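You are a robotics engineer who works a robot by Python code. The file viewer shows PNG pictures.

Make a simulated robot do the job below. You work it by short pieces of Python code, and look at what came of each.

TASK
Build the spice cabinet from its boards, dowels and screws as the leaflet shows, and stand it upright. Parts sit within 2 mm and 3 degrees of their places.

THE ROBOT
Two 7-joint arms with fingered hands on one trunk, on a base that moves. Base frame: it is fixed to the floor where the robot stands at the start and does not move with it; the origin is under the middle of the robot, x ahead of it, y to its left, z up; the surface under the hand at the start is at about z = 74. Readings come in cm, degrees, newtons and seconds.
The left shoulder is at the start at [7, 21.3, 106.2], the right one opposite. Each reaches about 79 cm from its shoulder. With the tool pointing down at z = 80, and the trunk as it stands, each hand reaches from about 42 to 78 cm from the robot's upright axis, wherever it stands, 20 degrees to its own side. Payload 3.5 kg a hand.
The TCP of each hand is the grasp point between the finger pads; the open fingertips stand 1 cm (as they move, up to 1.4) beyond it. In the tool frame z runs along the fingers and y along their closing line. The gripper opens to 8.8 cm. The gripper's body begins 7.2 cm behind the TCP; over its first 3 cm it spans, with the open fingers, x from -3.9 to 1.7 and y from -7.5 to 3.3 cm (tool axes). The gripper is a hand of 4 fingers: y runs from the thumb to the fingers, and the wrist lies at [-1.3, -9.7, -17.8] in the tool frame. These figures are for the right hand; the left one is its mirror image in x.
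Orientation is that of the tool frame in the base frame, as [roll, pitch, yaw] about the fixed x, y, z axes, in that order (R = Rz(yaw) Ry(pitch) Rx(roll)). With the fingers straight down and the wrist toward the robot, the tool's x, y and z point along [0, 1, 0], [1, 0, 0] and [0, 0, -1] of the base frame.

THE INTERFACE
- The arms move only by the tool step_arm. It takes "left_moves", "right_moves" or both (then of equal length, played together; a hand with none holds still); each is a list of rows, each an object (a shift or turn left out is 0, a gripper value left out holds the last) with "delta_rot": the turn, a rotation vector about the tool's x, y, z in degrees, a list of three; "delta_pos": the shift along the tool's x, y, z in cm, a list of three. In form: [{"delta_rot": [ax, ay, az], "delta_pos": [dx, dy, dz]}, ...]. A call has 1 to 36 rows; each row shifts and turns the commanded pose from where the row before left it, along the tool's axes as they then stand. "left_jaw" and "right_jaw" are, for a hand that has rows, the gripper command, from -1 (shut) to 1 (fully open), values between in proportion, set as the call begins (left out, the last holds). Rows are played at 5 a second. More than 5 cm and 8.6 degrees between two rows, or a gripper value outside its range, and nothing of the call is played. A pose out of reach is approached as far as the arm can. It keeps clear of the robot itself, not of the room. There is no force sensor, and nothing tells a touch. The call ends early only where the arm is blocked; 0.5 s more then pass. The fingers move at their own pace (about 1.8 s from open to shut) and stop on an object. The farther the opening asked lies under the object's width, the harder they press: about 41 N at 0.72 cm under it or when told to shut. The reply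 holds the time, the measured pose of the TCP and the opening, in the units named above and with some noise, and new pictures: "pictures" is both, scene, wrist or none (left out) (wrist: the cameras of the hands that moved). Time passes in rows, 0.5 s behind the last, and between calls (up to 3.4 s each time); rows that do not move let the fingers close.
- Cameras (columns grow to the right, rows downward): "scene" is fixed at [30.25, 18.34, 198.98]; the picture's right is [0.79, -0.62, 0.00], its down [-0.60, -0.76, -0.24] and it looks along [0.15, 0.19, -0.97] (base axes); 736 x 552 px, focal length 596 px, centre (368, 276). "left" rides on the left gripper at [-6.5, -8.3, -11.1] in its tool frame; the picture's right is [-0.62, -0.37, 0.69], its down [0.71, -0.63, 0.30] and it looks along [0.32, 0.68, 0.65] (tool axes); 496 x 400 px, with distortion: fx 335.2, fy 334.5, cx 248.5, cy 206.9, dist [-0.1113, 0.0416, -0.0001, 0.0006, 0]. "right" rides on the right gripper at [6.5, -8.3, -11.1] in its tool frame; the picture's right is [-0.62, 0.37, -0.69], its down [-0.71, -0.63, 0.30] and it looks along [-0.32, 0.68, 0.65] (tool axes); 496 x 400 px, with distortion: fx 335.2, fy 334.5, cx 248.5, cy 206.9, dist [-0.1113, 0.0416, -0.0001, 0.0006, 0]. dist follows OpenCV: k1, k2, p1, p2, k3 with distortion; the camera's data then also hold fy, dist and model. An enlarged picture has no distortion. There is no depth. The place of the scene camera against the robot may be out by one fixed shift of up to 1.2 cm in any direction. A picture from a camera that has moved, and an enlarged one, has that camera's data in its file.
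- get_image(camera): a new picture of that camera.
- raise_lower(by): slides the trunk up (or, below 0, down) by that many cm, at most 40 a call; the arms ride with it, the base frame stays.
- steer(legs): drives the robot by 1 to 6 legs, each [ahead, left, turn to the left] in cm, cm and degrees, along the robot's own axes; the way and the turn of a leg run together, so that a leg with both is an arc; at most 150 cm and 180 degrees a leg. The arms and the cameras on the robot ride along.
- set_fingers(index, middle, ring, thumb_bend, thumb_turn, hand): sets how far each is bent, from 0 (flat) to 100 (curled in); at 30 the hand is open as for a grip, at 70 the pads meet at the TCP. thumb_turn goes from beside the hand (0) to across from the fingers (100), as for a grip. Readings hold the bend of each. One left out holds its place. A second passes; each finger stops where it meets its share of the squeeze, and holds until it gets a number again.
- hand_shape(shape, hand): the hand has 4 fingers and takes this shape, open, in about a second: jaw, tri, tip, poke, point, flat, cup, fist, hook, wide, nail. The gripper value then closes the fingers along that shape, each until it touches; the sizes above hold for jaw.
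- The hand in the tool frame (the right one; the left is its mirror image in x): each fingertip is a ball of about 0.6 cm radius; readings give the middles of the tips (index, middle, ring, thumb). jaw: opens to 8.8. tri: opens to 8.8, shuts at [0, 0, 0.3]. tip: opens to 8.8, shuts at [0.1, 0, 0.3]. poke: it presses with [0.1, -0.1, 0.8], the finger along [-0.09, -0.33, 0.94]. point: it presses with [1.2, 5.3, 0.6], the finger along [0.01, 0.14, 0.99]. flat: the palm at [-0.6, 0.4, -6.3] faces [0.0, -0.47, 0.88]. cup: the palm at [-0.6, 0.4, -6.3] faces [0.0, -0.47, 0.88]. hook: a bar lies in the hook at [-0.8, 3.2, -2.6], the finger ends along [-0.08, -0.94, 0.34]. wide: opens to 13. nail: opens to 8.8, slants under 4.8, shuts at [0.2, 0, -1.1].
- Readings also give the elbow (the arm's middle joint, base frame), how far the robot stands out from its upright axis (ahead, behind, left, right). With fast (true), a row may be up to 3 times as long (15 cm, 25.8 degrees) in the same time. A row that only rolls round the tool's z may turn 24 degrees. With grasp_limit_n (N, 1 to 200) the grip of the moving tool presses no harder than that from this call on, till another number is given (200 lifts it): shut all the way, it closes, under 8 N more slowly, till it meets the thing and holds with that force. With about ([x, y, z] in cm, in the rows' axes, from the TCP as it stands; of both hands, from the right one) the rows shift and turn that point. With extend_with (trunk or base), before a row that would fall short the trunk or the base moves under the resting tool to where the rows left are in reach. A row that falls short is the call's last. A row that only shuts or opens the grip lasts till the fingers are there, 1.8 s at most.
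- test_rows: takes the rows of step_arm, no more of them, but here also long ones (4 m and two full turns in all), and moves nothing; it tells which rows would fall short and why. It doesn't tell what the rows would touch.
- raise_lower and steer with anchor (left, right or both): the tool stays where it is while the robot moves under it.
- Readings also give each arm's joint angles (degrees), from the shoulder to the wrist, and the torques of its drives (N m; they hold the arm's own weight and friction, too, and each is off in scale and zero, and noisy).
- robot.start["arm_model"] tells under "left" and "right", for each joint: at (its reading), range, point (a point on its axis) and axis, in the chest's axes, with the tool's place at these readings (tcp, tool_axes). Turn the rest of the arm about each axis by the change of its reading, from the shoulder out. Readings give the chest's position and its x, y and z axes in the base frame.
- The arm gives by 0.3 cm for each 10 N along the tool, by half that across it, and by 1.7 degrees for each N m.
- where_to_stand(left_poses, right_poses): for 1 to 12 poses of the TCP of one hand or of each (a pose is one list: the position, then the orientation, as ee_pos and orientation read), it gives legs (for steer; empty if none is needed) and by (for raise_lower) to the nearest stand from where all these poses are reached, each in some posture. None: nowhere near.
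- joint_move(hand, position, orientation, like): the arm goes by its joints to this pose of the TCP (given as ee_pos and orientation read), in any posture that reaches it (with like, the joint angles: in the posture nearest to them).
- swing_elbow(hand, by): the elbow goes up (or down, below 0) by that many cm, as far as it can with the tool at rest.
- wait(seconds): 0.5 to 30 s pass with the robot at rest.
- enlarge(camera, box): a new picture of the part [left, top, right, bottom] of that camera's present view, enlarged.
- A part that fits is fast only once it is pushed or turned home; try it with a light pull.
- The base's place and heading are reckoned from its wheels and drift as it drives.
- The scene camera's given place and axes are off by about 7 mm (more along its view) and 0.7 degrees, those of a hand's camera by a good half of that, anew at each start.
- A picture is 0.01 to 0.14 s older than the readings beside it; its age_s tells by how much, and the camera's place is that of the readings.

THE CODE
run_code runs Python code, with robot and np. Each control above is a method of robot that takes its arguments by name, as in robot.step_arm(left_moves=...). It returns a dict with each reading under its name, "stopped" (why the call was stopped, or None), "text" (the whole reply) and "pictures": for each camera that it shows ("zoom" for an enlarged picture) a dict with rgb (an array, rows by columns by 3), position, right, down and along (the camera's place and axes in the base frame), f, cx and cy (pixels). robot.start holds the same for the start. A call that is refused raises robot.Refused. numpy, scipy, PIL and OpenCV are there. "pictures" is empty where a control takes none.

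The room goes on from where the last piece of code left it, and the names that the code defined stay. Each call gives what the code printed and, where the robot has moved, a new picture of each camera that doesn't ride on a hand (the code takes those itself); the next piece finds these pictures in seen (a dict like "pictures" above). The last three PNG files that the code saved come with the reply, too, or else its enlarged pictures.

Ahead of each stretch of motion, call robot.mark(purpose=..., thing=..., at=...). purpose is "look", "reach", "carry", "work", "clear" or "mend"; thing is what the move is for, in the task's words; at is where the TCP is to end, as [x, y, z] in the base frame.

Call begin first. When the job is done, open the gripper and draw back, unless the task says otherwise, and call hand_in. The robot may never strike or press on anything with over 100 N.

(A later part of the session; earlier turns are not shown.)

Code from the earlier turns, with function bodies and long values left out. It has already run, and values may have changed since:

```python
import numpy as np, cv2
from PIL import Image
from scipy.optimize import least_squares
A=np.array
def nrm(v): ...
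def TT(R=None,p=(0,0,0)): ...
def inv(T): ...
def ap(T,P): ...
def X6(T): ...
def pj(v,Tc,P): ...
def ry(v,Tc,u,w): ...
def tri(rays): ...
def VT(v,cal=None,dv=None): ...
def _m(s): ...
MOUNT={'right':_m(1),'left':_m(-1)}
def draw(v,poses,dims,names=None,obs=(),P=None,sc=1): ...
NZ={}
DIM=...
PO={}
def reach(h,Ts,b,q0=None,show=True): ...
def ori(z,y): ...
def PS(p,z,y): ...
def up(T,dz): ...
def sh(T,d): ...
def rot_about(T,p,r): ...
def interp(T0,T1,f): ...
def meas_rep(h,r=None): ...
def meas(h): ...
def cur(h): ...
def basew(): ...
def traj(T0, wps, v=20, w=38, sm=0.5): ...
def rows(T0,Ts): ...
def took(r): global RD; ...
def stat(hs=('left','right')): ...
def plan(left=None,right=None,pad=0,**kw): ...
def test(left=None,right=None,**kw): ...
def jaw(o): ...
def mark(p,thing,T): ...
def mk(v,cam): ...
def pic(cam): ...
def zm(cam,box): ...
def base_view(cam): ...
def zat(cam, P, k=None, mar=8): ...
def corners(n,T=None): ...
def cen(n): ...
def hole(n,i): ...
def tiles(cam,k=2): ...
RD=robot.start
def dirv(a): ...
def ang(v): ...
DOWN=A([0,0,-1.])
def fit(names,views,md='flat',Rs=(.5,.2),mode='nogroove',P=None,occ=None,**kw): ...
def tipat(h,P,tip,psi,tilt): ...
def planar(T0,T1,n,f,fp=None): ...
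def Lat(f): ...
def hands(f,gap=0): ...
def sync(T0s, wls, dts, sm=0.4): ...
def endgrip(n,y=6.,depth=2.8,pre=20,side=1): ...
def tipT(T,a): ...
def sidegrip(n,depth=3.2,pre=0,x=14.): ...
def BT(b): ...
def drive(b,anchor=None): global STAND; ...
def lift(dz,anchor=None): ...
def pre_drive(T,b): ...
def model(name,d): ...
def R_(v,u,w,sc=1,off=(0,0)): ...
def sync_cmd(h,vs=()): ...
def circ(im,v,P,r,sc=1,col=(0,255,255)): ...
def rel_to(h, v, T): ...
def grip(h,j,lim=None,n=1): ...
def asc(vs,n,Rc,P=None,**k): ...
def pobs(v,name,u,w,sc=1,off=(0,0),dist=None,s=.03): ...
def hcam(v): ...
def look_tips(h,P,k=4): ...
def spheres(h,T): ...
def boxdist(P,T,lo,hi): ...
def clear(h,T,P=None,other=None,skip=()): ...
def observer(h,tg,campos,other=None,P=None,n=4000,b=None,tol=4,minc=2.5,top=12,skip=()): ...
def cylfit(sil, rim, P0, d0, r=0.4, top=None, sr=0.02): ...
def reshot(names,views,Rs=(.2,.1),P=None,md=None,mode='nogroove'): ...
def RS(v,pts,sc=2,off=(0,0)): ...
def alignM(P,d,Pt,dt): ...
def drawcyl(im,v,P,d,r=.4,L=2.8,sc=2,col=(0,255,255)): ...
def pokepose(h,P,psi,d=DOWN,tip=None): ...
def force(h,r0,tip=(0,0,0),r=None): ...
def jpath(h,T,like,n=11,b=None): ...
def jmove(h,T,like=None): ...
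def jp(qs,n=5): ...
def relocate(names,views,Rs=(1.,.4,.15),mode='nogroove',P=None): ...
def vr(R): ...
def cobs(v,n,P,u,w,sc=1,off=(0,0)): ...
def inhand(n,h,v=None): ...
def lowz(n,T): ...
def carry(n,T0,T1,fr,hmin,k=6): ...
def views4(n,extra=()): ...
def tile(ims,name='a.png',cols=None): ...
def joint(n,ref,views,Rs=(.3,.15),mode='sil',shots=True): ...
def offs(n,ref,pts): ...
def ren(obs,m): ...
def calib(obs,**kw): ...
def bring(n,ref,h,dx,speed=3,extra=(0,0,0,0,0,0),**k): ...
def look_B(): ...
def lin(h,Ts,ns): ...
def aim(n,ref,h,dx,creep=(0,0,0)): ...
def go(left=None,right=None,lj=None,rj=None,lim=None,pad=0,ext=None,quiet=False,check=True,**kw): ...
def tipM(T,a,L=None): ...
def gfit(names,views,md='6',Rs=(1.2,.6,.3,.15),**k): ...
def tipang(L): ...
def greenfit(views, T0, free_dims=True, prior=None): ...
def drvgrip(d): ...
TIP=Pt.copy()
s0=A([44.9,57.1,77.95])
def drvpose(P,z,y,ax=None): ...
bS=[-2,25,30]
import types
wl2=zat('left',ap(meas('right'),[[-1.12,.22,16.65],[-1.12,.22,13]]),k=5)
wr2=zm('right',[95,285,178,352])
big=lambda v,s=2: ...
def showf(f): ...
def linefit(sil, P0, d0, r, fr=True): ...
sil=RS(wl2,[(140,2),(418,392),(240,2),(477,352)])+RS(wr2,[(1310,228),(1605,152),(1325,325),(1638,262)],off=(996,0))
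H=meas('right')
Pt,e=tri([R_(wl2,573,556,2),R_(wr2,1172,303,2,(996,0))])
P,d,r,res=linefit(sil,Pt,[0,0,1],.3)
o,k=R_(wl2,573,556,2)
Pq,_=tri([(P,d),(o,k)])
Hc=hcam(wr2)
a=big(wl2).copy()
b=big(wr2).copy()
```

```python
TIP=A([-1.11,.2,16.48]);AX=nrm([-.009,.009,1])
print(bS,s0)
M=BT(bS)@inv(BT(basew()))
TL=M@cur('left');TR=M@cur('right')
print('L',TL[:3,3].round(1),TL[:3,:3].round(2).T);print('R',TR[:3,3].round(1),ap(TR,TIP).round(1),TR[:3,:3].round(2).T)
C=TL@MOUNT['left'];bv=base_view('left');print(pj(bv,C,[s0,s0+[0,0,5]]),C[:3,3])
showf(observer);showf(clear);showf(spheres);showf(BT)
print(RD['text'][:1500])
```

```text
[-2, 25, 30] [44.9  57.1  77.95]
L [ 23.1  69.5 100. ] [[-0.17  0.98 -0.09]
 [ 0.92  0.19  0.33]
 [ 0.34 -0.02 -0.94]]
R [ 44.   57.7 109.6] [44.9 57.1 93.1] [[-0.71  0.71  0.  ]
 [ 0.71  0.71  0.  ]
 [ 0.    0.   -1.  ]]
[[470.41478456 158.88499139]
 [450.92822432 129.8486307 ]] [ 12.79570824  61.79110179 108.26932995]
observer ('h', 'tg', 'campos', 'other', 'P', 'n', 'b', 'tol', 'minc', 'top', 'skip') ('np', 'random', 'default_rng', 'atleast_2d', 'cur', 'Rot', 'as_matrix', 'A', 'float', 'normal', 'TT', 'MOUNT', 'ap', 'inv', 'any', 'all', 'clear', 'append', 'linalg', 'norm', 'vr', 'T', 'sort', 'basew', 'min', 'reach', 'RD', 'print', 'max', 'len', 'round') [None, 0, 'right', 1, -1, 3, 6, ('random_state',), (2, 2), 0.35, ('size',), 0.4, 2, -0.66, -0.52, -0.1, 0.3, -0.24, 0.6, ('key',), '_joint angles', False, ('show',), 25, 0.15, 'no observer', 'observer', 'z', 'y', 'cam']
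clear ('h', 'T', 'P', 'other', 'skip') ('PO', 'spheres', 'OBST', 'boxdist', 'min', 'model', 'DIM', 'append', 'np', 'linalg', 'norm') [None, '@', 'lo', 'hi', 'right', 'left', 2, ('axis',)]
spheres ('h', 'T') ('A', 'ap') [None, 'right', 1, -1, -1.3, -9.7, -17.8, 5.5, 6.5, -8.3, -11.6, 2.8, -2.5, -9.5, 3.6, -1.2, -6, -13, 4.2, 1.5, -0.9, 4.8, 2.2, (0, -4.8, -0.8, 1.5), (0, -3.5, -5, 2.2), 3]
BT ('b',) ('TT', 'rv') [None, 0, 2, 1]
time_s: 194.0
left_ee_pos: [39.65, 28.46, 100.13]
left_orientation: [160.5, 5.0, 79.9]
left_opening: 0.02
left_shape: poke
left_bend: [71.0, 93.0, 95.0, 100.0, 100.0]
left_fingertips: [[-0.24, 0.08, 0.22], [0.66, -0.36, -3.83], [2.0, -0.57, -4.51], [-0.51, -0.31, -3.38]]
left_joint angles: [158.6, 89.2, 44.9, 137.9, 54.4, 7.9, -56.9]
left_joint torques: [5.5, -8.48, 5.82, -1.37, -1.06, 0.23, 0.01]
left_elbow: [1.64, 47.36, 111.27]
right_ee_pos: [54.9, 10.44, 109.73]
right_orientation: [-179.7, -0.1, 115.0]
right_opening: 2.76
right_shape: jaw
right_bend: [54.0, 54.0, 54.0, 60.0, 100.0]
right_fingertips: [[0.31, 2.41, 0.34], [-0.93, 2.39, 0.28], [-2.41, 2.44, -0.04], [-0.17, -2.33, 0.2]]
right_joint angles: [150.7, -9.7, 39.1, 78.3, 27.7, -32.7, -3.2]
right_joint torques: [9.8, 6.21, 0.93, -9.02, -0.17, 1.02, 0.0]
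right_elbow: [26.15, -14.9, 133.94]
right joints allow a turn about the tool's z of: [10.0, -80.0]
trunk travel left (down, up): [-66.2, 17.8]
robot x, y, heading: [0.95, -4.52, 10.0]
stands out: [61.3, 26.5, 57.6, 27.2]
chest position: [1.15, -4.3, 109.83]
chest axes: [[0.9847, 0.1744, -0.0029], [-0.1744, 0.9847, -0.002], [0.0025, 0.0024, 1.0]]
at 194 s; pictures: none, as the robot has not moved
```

```python
mark('reach','screw for the bottom',TR)
drive(bS)
sc_=[zat('scene',cen('blk'),k=6)]
vR=tiles('right');vL=tiles('left')
tile([draw(pic('right'),PO,DIM),draw(pic('left'),PO,DIM),draw(sc_[0],PO,DIM)],'a.png')
stat()
```

```text
base [ -2.1  25.3  29.6 110. ]
left t 197 p [ 23.37  69.39 100.2 ] dp [ 0.05 -0.22  0.2 ] dr [-0.08 -0.27 -0.18] open 0.02 q [159, 89, 45, 138, 54, 8, -57] elb [-19.  74. 111.]
right t 197 p [ 43.86  57.53 109.84] dp [-0.22 -0.15  0.24] dr [ 0.14 -0.    0.1 ] open 2.76 q [151, -10, 39, 78, 28, -32, -3] elb [ 25.  24. 134.]
at 197 s; pictures: scene, a.png
```

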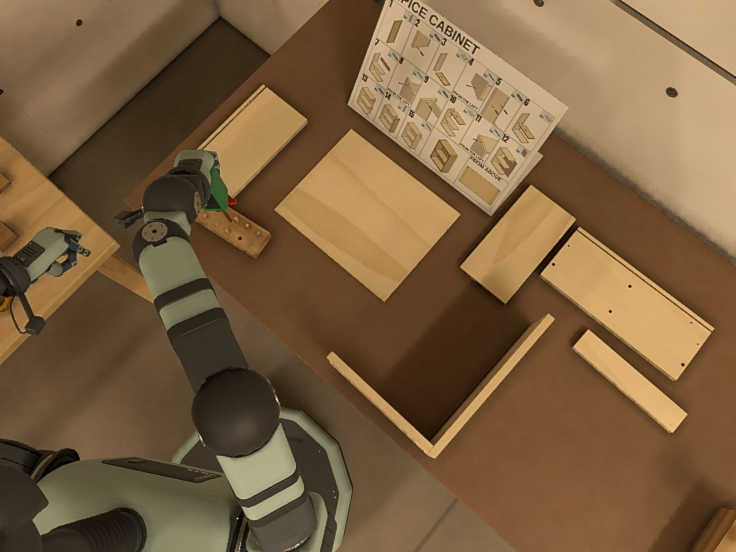

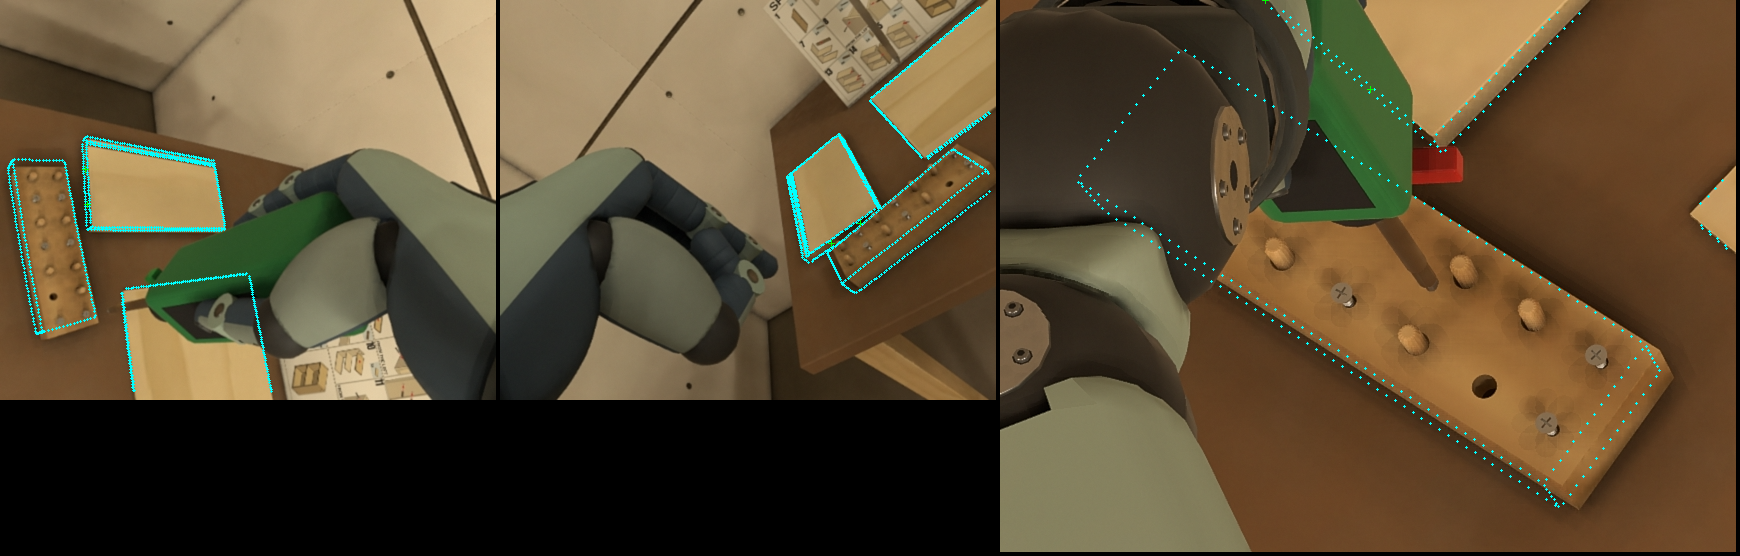

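```python
relocate(['T','K'],vR+vL)
wr=zat('right',s0,k=6);wl=zat('left',s0,k=6);ws=zat('scene',s0,k=6)
tile([draw(wr,PO,DIM,['blk'],P=[s0]),draw(wl,PO,DIM,['blk'],P=[s0]),draw(ws,PO,DIM,['blk'],P=[s0])],'a.png')
tile([big(wr),big(wl)],'b.png')
```

```text
edges 289 med 0.009 p90 0.041 | pts 2 med 0.037 max 0.088
stand 5 shift at work [ 0.01  0.23 -0.  ] yaw 0.19 [0.1  0.06 0.07]
at 197 s; pictures: a.png, b.png
```

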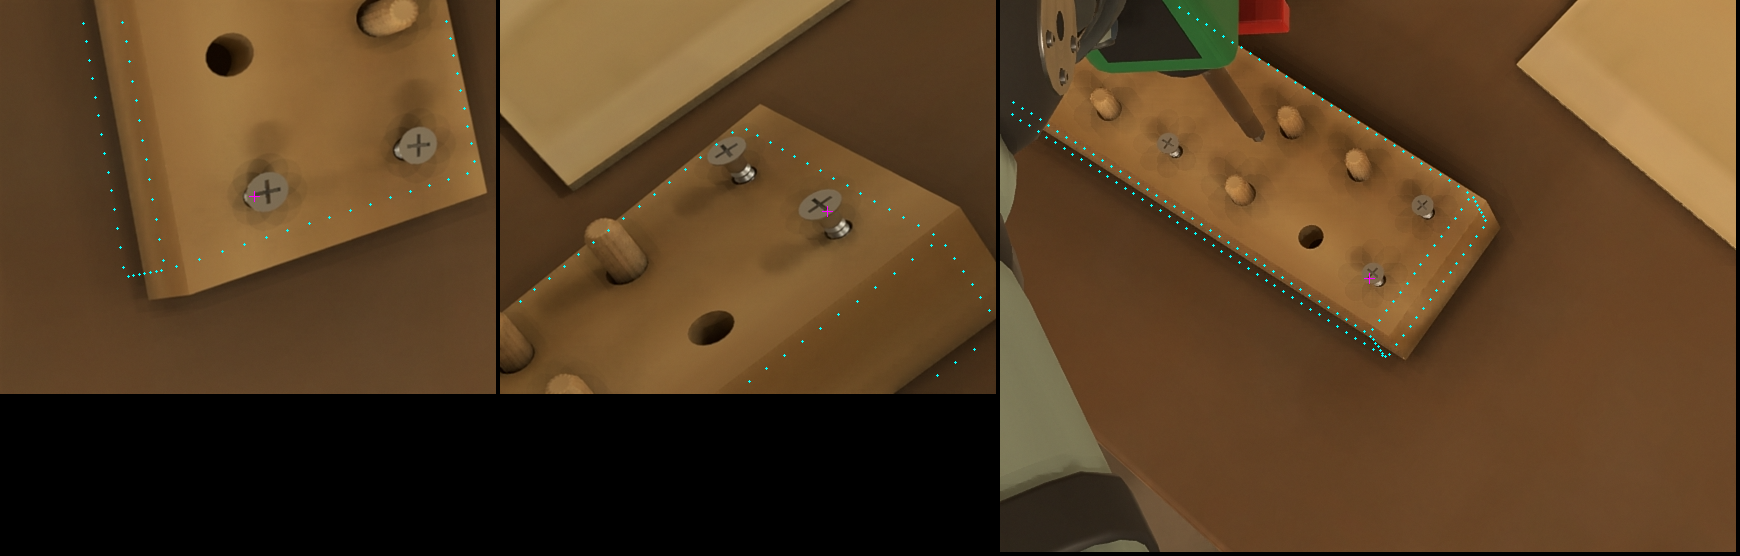

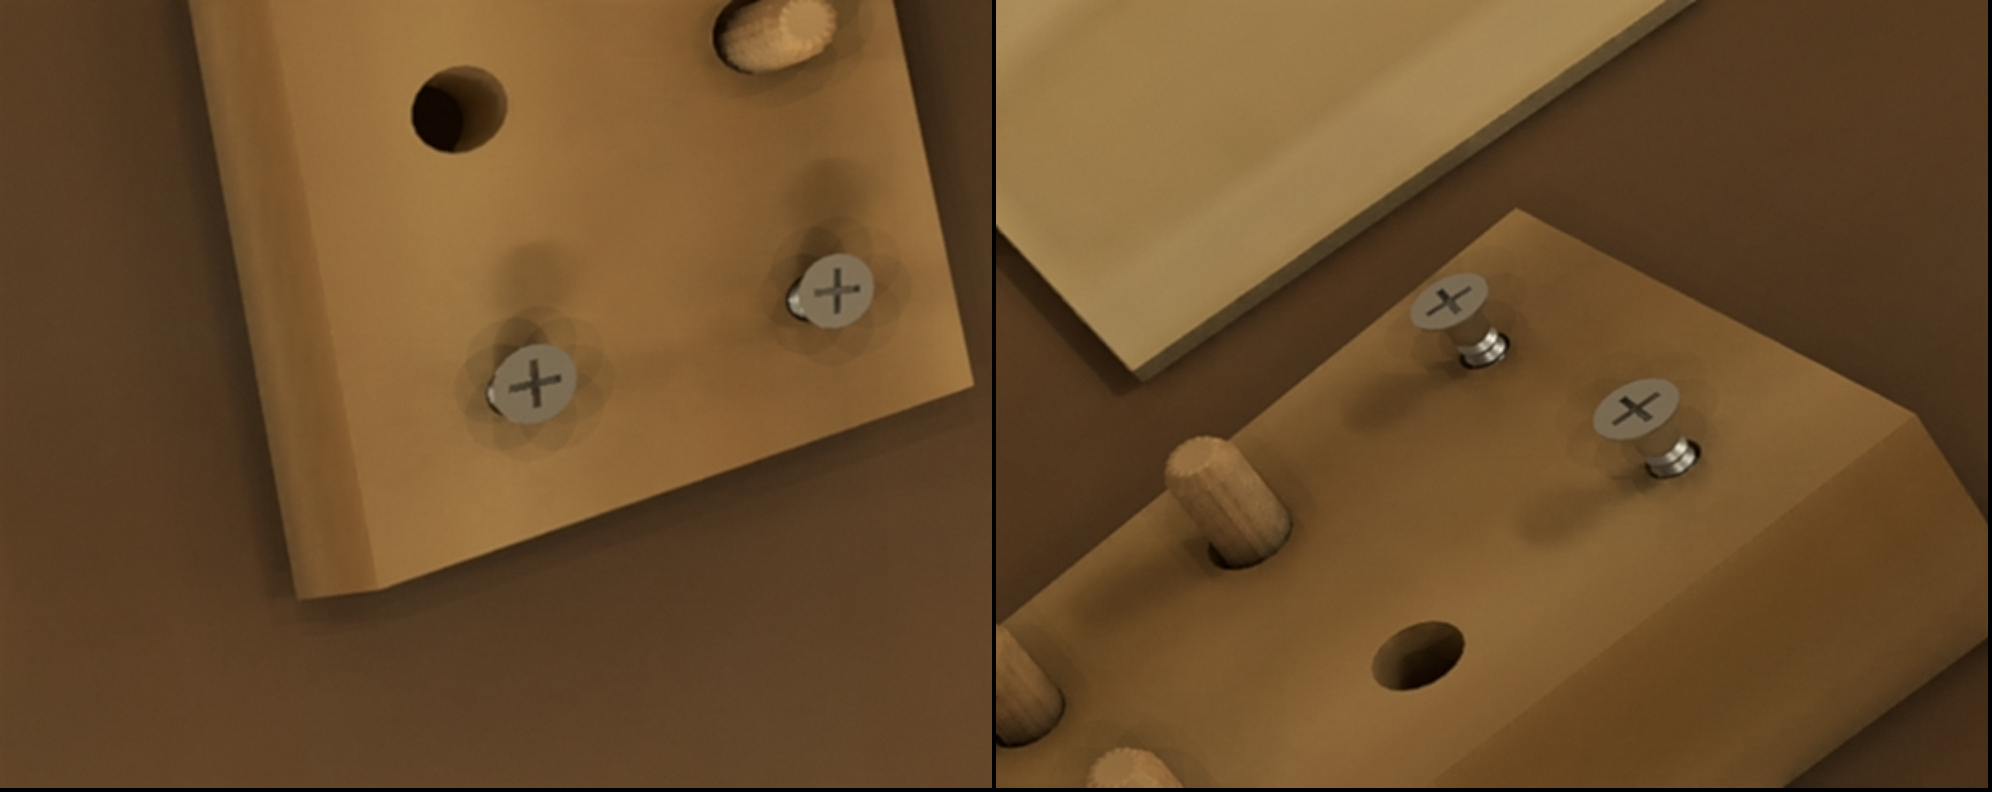

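```python
reshot(['T','K'],vR+vL) if False else None
sA,e=tri([R_(wr,535,383,2),R_(wl,1636,409,2,(996,0)),R_(ws,372,272)]);print(sA,e)
sB,e=tri([R_(wr,837,290,2),R_(wl,1449,301,2,(996,0)),R_(ws,422,205)]);print(sB,e)
hD,e=tri([R_(wr,459,109,2),R_(wl,1418,655,2,(996,0)),R_(ws,310,236)]);print(hD,e)
PO['blk']=sh(PO['blk'],[0,-.6,0]);fit(['blk'],vR+vL+[ws])
print(X6(PO['blk']),ap(inv(PO['blk']),[sA,sB,hD]))
print(wr['shot'],vR[0]['shot'],NZ.get(wr['shot']),NZ.get(wl['shot']))
print(ap(hcam(wr),TIP),ap(cur('right'),TIP))
```

```text
[45.12787895 57.13842729 78.00744203] [0.015279597430192275, 0.03557039588275903, 0.02081334801740979]
[48.10858176 57.53913664 78.00811475] [0.026028315228799337, 0.026103077285755727, 0.0030881520795770392]
[44.74054343 60.08719531 77.12712212] [0.008390378395534318, 0.030889206429492336, 0.022631494454917727]
edges 225 med 0.027 p90 0.164 | pts 0 med 0.000 max 0.000
[45.3277923  66.25573063 73.98455114  0.          0.          8.04250533] [[-1.47352806 -8.99966114  4.02289089]
 [ 1.53392052 -9.01991622  4.0235636 ]
 [-1.4444986  -6.02570436  3.14257098]]
R80 R80 [-0.0095199   0.02578531 -0.05292843 -0.07513314 -0.06612044  0.03183032] [-0.00841252 -0.01974479 -0.02391806 -0.07670796 -0.05320796 -0.01844711]
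[44.62455741 57.13130645 93.17022241] [44.81742675 57.26264183 93.11600287]
at 197 s; pictures: none, as the robot has not moved
```

```python
def tipT2(h,P,z=None,y=None,T=None):
    T=cur(h) if T is None else T
    R=T[:3,:3] if y is None else ori(z,y)
    if z is not None: R=alignM(np.zeros(3),R@AX,np.zeros(3),nrm(z))[:3,:3]@R
    return TT(R,A(P)-R@TIP)
Th=tipT2('right',sA+[0,0,.7],DOWN,dirv(45));Th=rel_to('right',wr,Th)
print(X6(inv(cur('right'))@Th))
mark('reach','screw for the bottom',Th)
go(right=[up(Th,3),(Th,6)])
wr=zat('right',sA+[0,0,.4],k=6);wl=zat('left',sA+[0,0,.4],k=6)
tile([big(draw(wr,PO,DIM,[],P=[sA,ap(hcam(wr),TIP)])),big(draw(wl,PO,DIM,[],P=[sA,ap(hcam(wr),TIP)]))],'a.png')
```

```text
[-0.49543781  0.51379526 14.45416301  0.69405686  0.43344048 -0.16604113]
right t 200 p [44.43 57.71 95.41] dp [-0.17 -0.21  0.27] dr [ 0.18  0.05 -0.06] open 2.76 q [138, -11, 36, 88, 24, -12, 0] elb [ 29.  27. 129.]
Traceback (most recent call last):
  File "code116", line 11, in <module>
    tile([big(draw(wr,PO,DIM,[],P=[sA,ap(hcam(wr),TIP)])),big(draw(wl,PO,DIM,[],P=[sA,ap(hcam(wr),TIP)]))],'a.png')
          ~~~^^^^^^^^^^^^^^^^^^^^^^^^^^^^^^^^^^^^^^^^^^^^
  File "code109", line 4, in <lambda>
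    big=lambda v,s=2: cv2.resize(v['rgb'],None,fx=s,fy=s,interpolation=cv2.INTER_CUBIC)
                                 ~^^^^^^^
IndexError: only integers, slices (`:`), ellipsis (`...`), numpy.newaxis (`None`) and integer or boolean arrays are valid indices
at 200 s; pictures: scene, 571_zoom.png, 572_zoom.png
```

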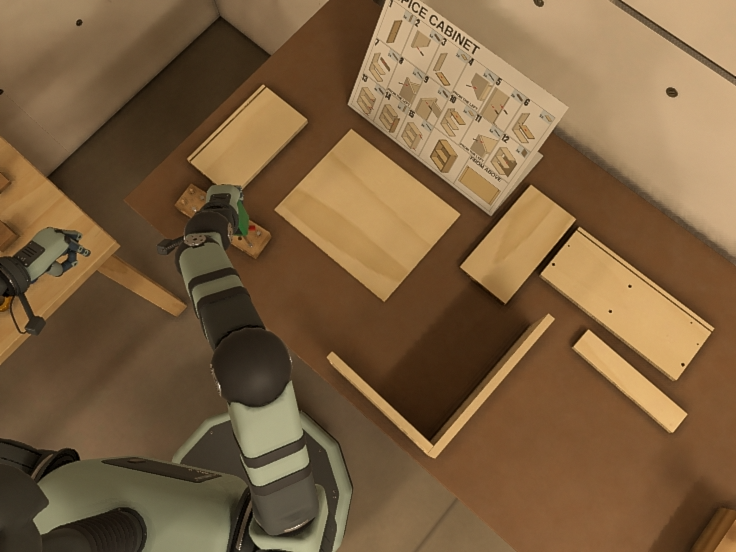

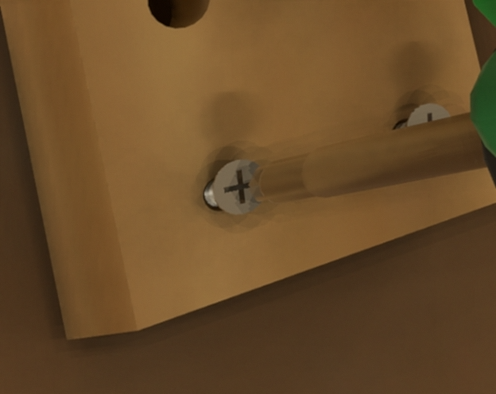

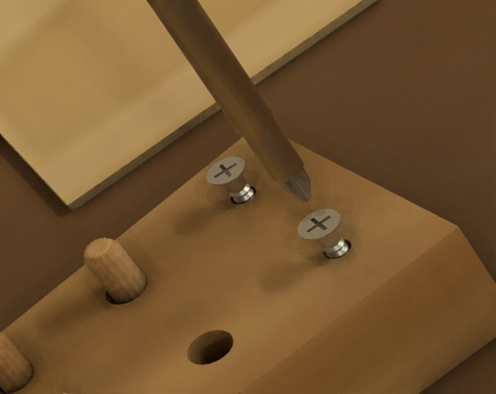

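```python
def big(v,s=2): return cv2.resize(v['rgb'] if isinstance(v,dict) else v,None,fx=s,fy=s,interpolation=cv2.INTER_CUBIC)
def crop(v,P,w=120,s=4,marks=()):
    q=pj(v,VT(v),P)[0];x0=int(np.clip(q[0]-w,0,v['rgb'].shape[1]-2*w));y0=int(np.clip(q[1]-w*.8,0,v['rgb'].shape[0]-1.6*w))
    im=big(v['rgb'][y0:y0+int(1.6*w),x0:x0+2*w],s).copy()
    for m in marks:
        k=(pj(v,VT(v),m)[0]-[x0,y0]+.5)*s-.5;cv2.drawMarker(im,(int(round(k[0])),int(round(k[1]))),(255,0,255),0,15,1)
    v['crop']=(x0,y0,s,2*w*s+4);return im
def C_(v,u,w,col=0,row=0):
    x0,y0,s,W_=v['crop'];return ry(v,VT(v),(u-col*W_+.5)/s-.5+x0,(w-row+.5)/s-.5+y0)
tp=ap(hcam(wr),TIP);print(tp,sA)
tile([crop(wr,sA,marks=[sA,tp]),crop(wl,sA,marks=[sA,tp])],'a.png')
```

```text
[45.16224828 57.00633911 78.81675183] [45.12787895 57.13842729 78.00744203]
at 200 s; pictures: a.png
```

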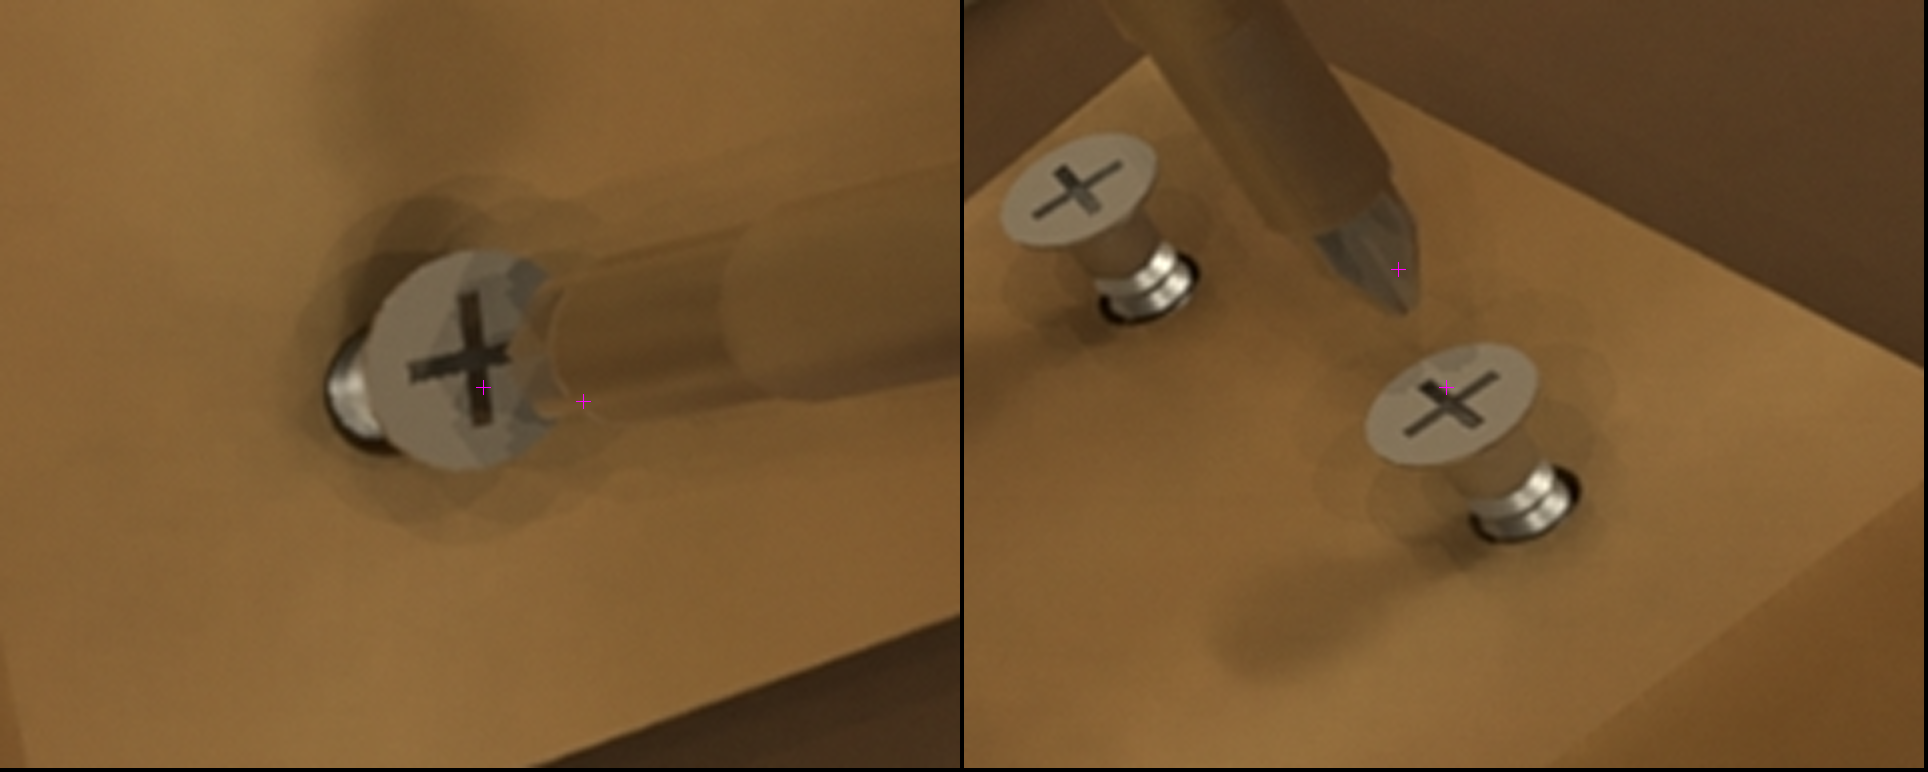

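```python
Pt,e=tri([C_(wr,522,351),C_(wl,1408,311,1)]);Ps,e2=tri([C_(wr,475,359),C_(wl,1451,404,1)])
print(Pt,e,Ps,e2,Pt-Ps);print(ap(inv(hcam(wr)),Pt))
w2=zm('right',[95,285,178,352]);tile([big(wr2),big(w2)],'a.png')
print(RD['right_fingertips'],RD['right_opening'])
```

```text
[44.97161534 57.16159088 78.74384309] [0.056580951902314686, 0.056580951902319786] [45.13439452 57.20389331 77.9004307 ] [0.042482013062464165, 0.04248201306247407] [-0.16277918 -0.04230243  0.84341239]
[-0.86647098  0.17520299 16.55640968]
[[0.31, 2.41, 0.34], [-1.01, 2.25, 0.29], [-2.45, 2.31, -0.06], [0.01, -2.33, 0.23]] 2.76
at 200 s; pictures: a.png
```

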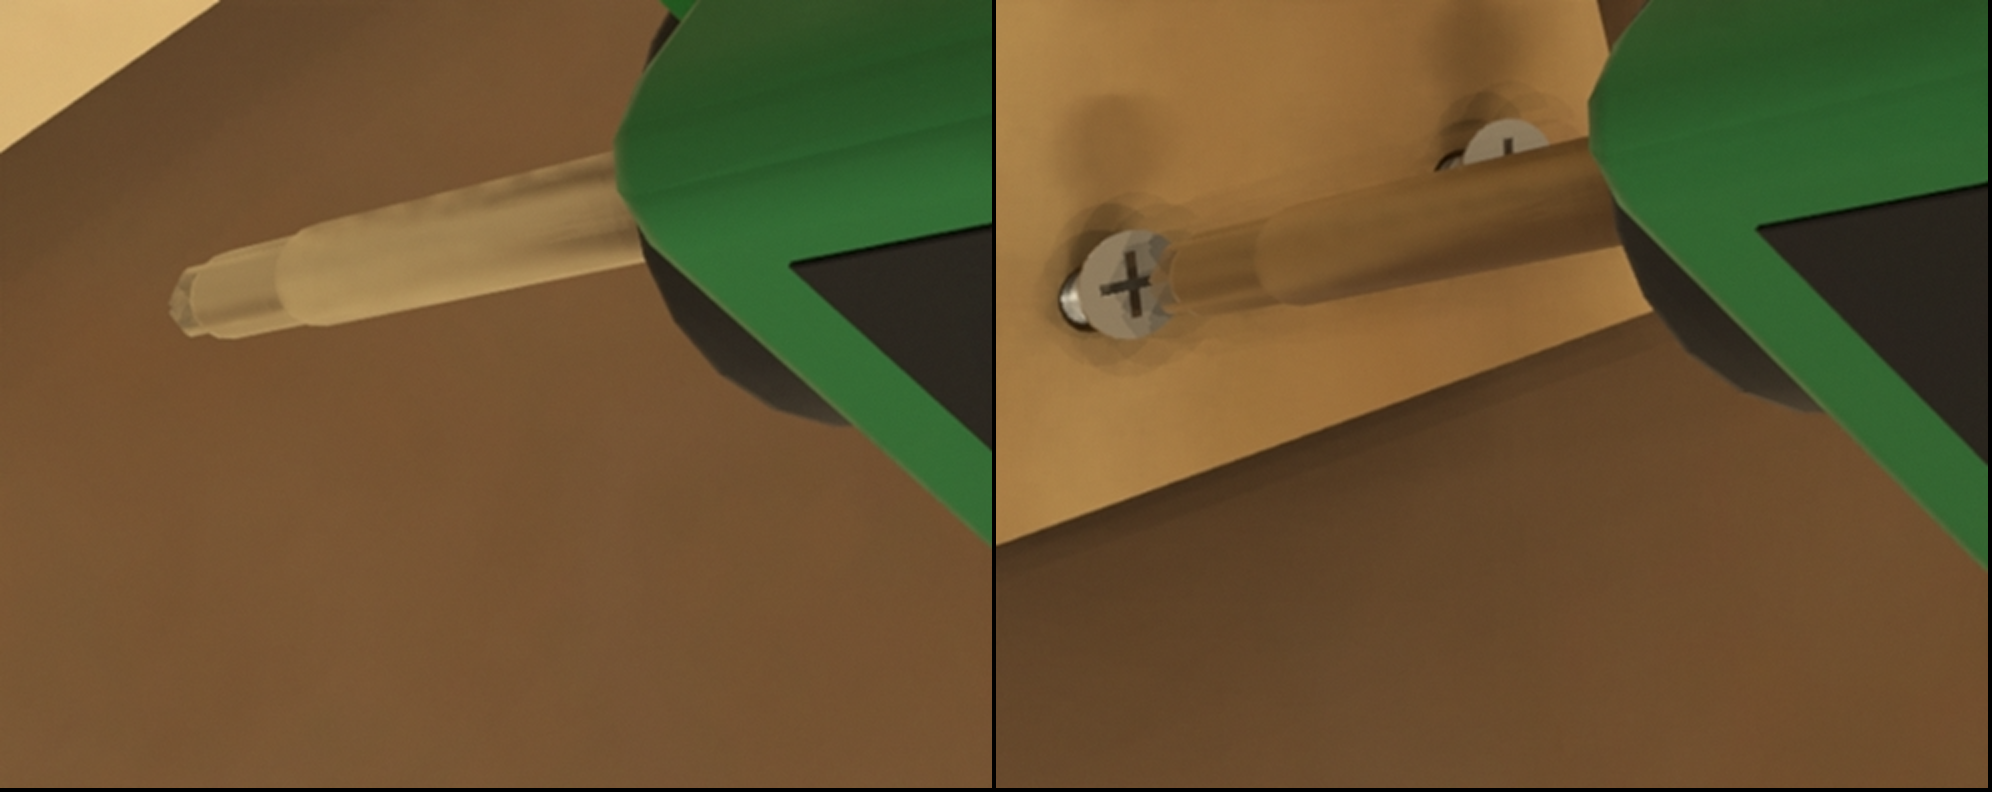

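```python
Pt2,e=tri([C_(wr,545,355),C_(wl,1408,311,1)]);print(Pt2-Ps,e)
TIP=ap(inv(hcam(wr)),Pt2);print(TIP)
d=Ps-Pt2
r0=RD
T1=sh(cur('right'),[d[0],d[1],-.4]);T2=sh(cur('right'),[d[0],d[1],d[2]-.25])
go(right=lin('right',[T1,T2],[2,3]))
print(force('right',r0,TIP))
wr=zat('right',sA+[0,0,.2],k=6);wl=zat('left',sA+[0,0,.2],k=6)
tile([crop(wr,sA),crop(wl,sA)],'a.png')
```

```text
[-0.03627896 -0.06327456  0.72641777] [0.05446763743566617, 0.05446763743565869]
[-0.97222324  0.25082751 16.67141954]
right t 201 p [44.5  57.87 94.47] dp [-0.14 -0.11  0.3 ] dr [ 0.25 -0.02 -0.07] open 2.77 q [136, -12, 35, 88, 24, -10, 1] elb [ 29.  28. 129.]
[ 0.5  0.4 -2.3]
at 202 s; pictures: scene, a.png
```

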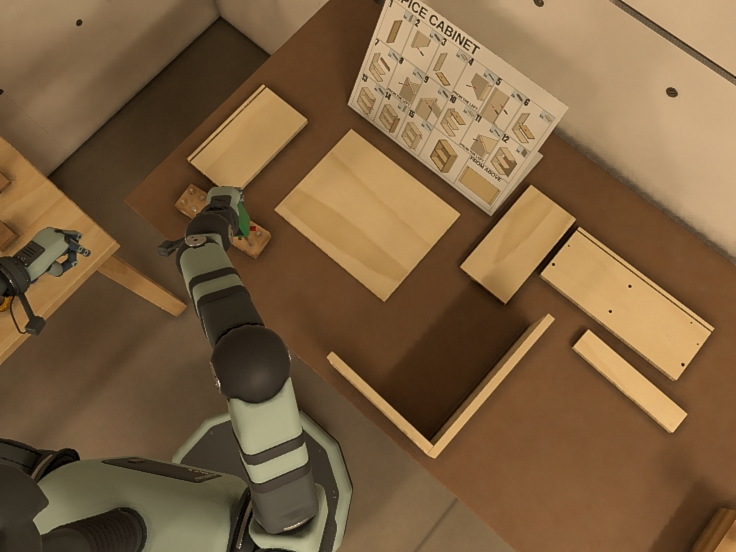

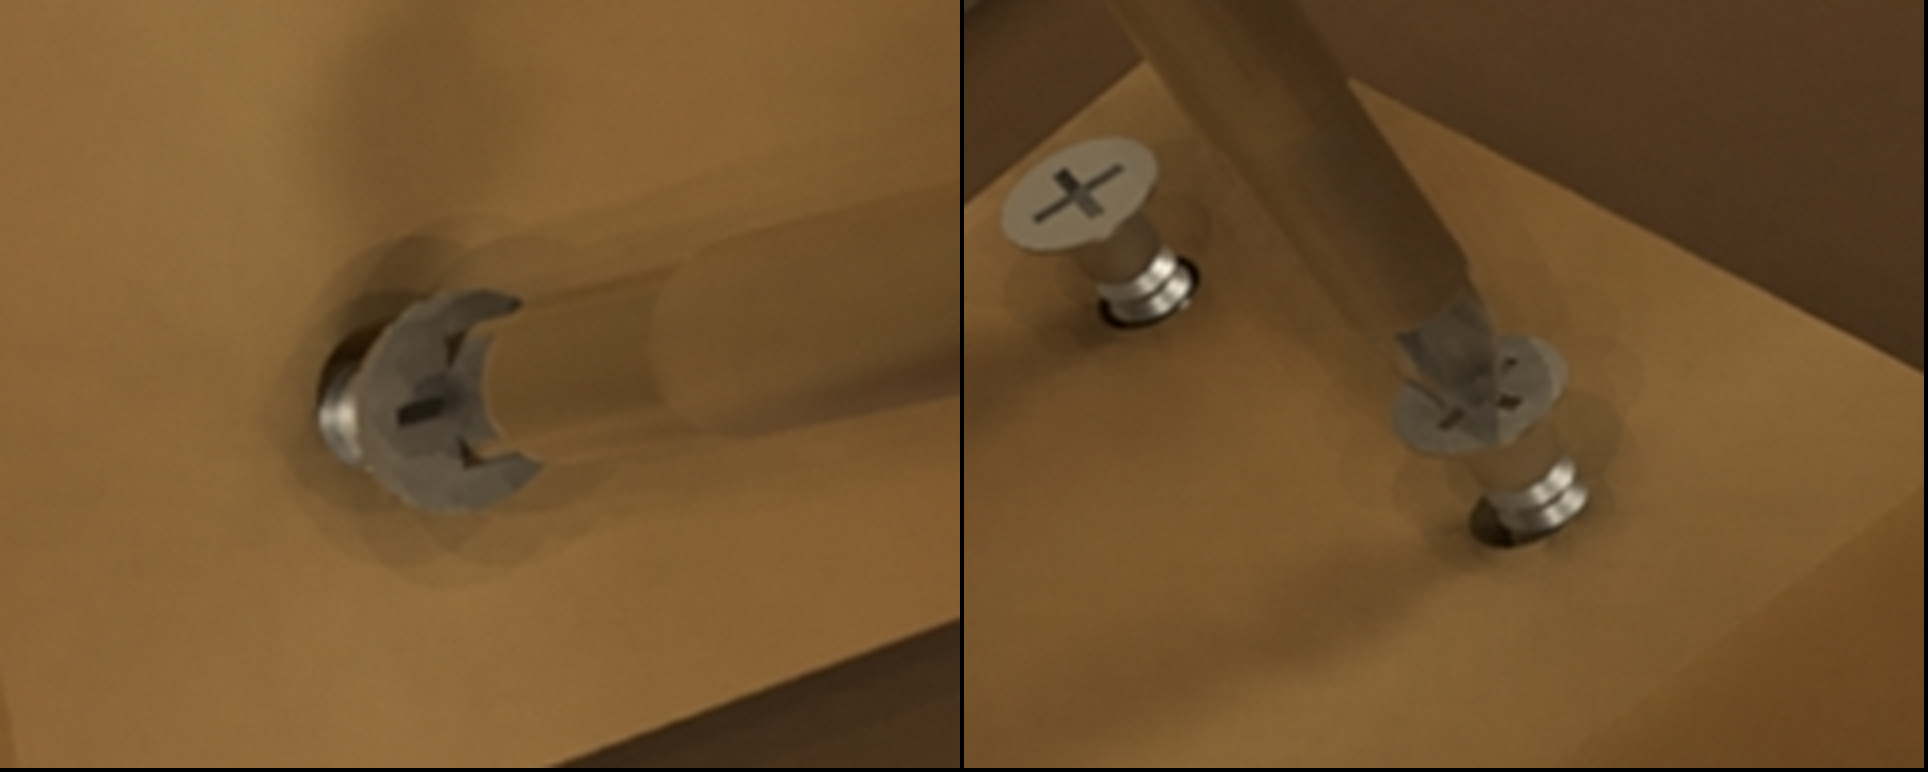

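```python
T0=cur('right');Tu=sh(T0,[0,.08,0])
mark('carry','screw for the bottom',up(Tu,15))
go(right=[(up(Tu,1),4),(up(Tu,4),6),(up(Tu,15),14)])
tp=ap(meas('right'),TIP)
wr=zat('right',tp+[0,0,-1.5],k=6);wl=zat('left',tp+[0,0,-1.5],k=6)
tile([big(wr),big(wl)],'a.png')
```

```text
right t 205 p [ 44.48  57.86 109.38] dp [-0.16 -0.2   0.21] dr [ 0.18  0.05 -0.06] open 2.77 q [150, -10, 37, 77, 26, -33, -3] elb [ 26.  24. 133.]
at 205 s; pictures: scene, a.png
```

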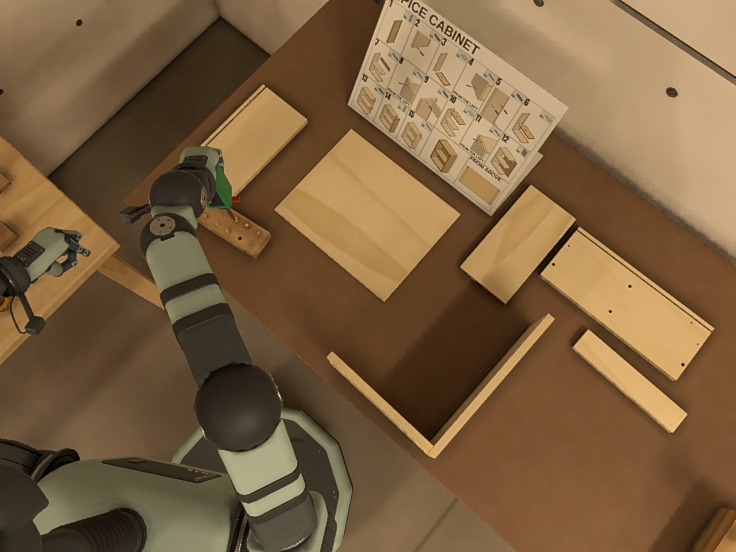

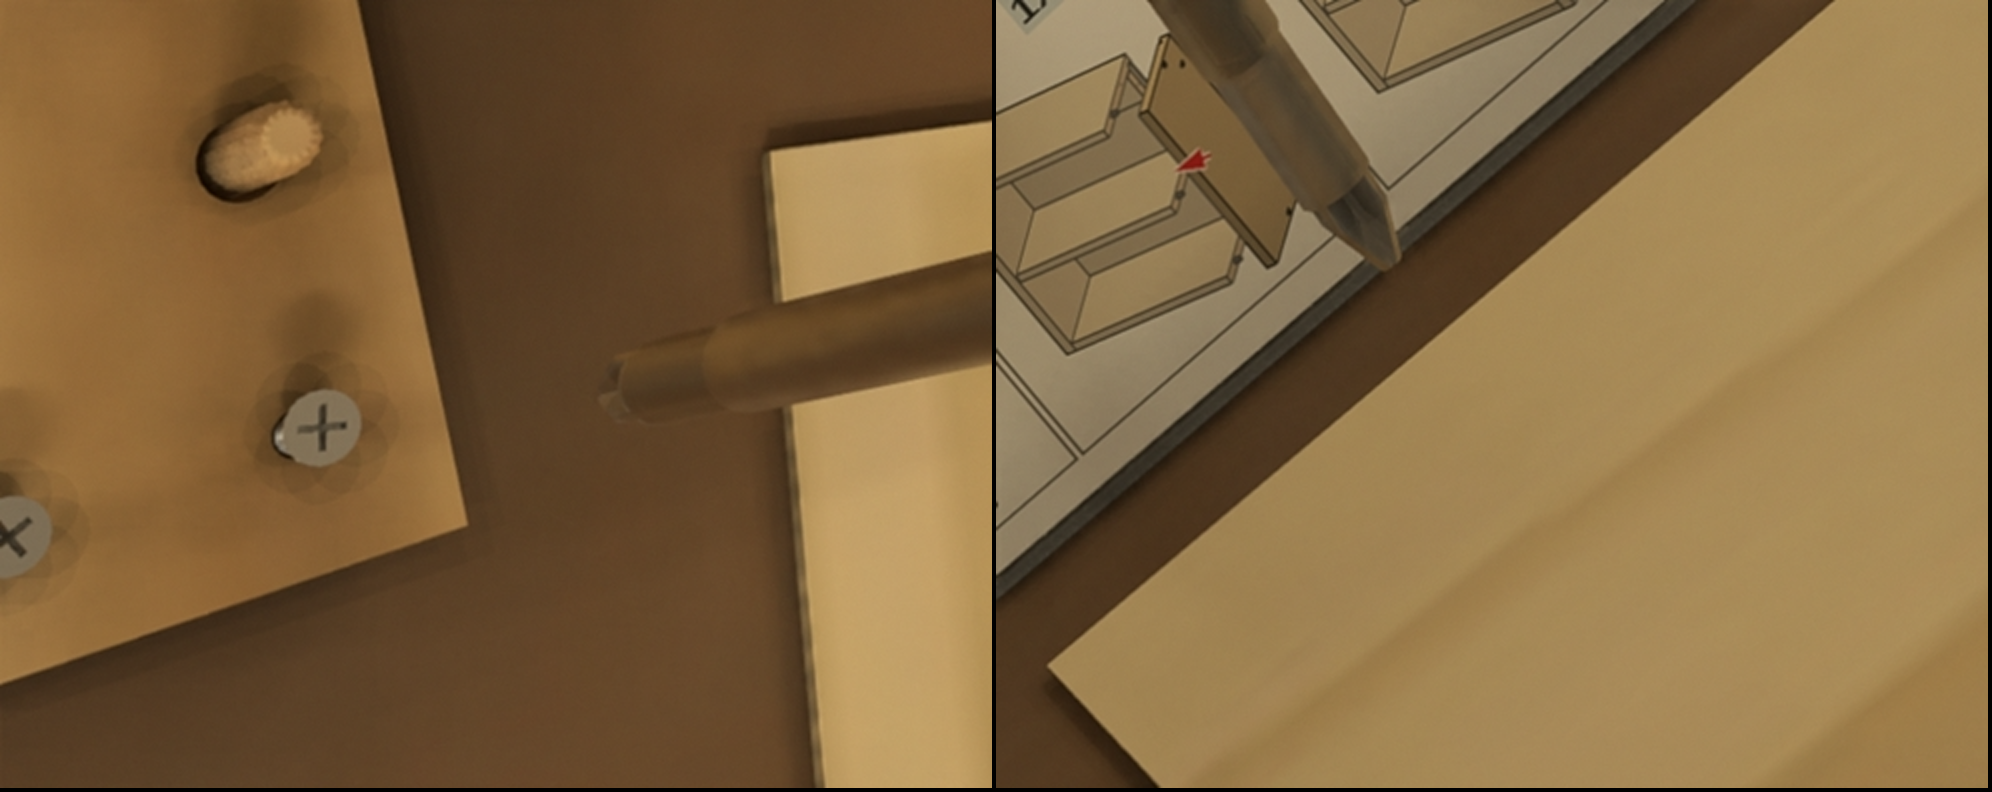

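```python
Th=sh(T0,[.09,.12,.9])
mark('mend','screw for the bottom',Th)
go(right=[up(Th,3),(Th,6)])
wr=zat('right',sA+[0,0,.4],k=6);wl=zat('left',sA+[0,0,.4],k=6)
tile([crop(wr,sA,marks=[ap(hcam(wr),TIP)]),crop(wl,sA)],'a.png')
```

```text
right t 206 p [44.57 58.   95.2 ] dp [-0.17 -0.1   0.13] dr [ 0.18  0.05 -0.06] open 2.77 q [137, -12, 35, 88, 23, -12, 1] elb [ 29.  27. 129.]
at 206 s; pictures: scene, a.png
```

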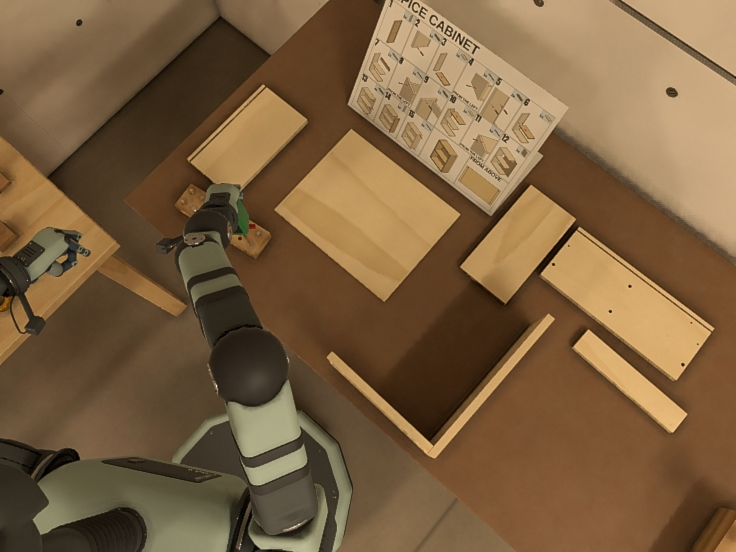

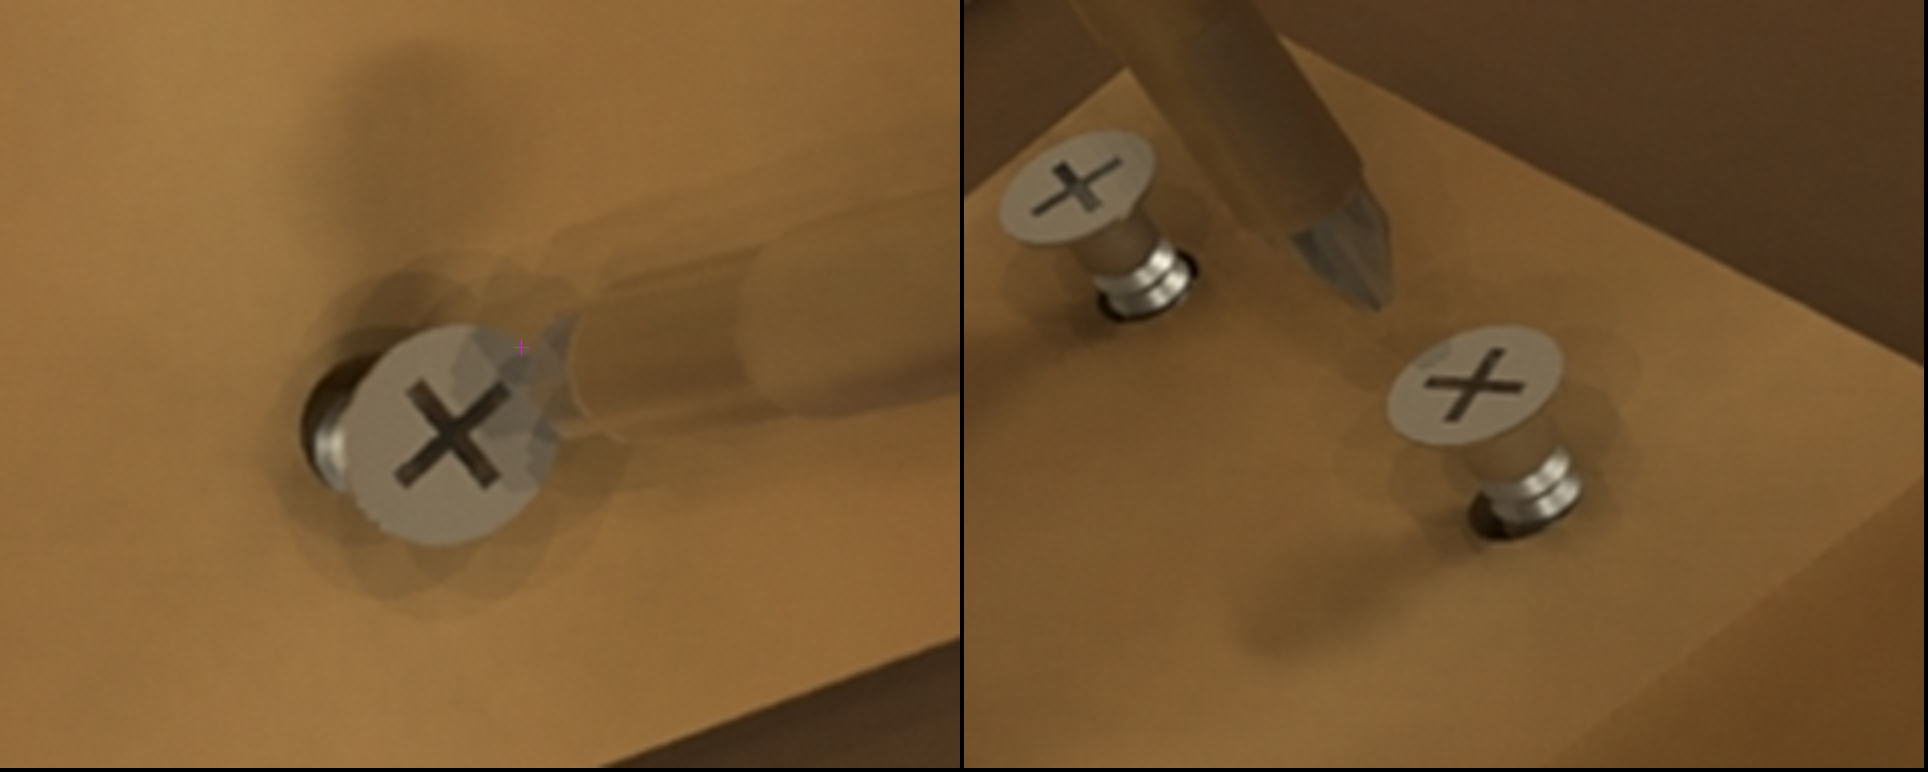

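```python
Pt,e=tri([C_(wr,565,372),C_(wl,1380,308,1)]);Ps,e2=tri([C_(wr,452,434),C_(wl,1475,385,1)]);d=Ps-Pt;print(d,e,e2)
r0=RD;Tq=cur('right')
T1=sh(Tq,[d[0]*.8,d[1]*.8,-.25]);T2=sh(Tq,[d[0]*.8,d[1]*.8,d[2]-.45])
go(right=lin('right',[T1,T2],[2,4]))
print(force('right',r0,TIP))
wr=zat('right',sA+[0,0,.2],k=6);wl=zat('left',sA+[0,0,.2],k=6)
tile([crop(wr,sA),crop(wl,sA)],'a.png')
```

```text
[-0.17249512 -0.12841872 -0.63141382] [0.02256410833448439, 0.02256410833449098] [0.031428186685525716, 0.031428186685547525]
right t 208 p [44.48 57.88 94.12] dp [-0.12 -0.12  0.14] dr [ 0.11 -0.02 -0.06] open 2.77 q [136, -12, 35, 88, 23, -10, 1] elb [ 29.  28. 129.]
[-0.4 -0.4 -1.6]
at 209 s; pictures: scene, a.png
```

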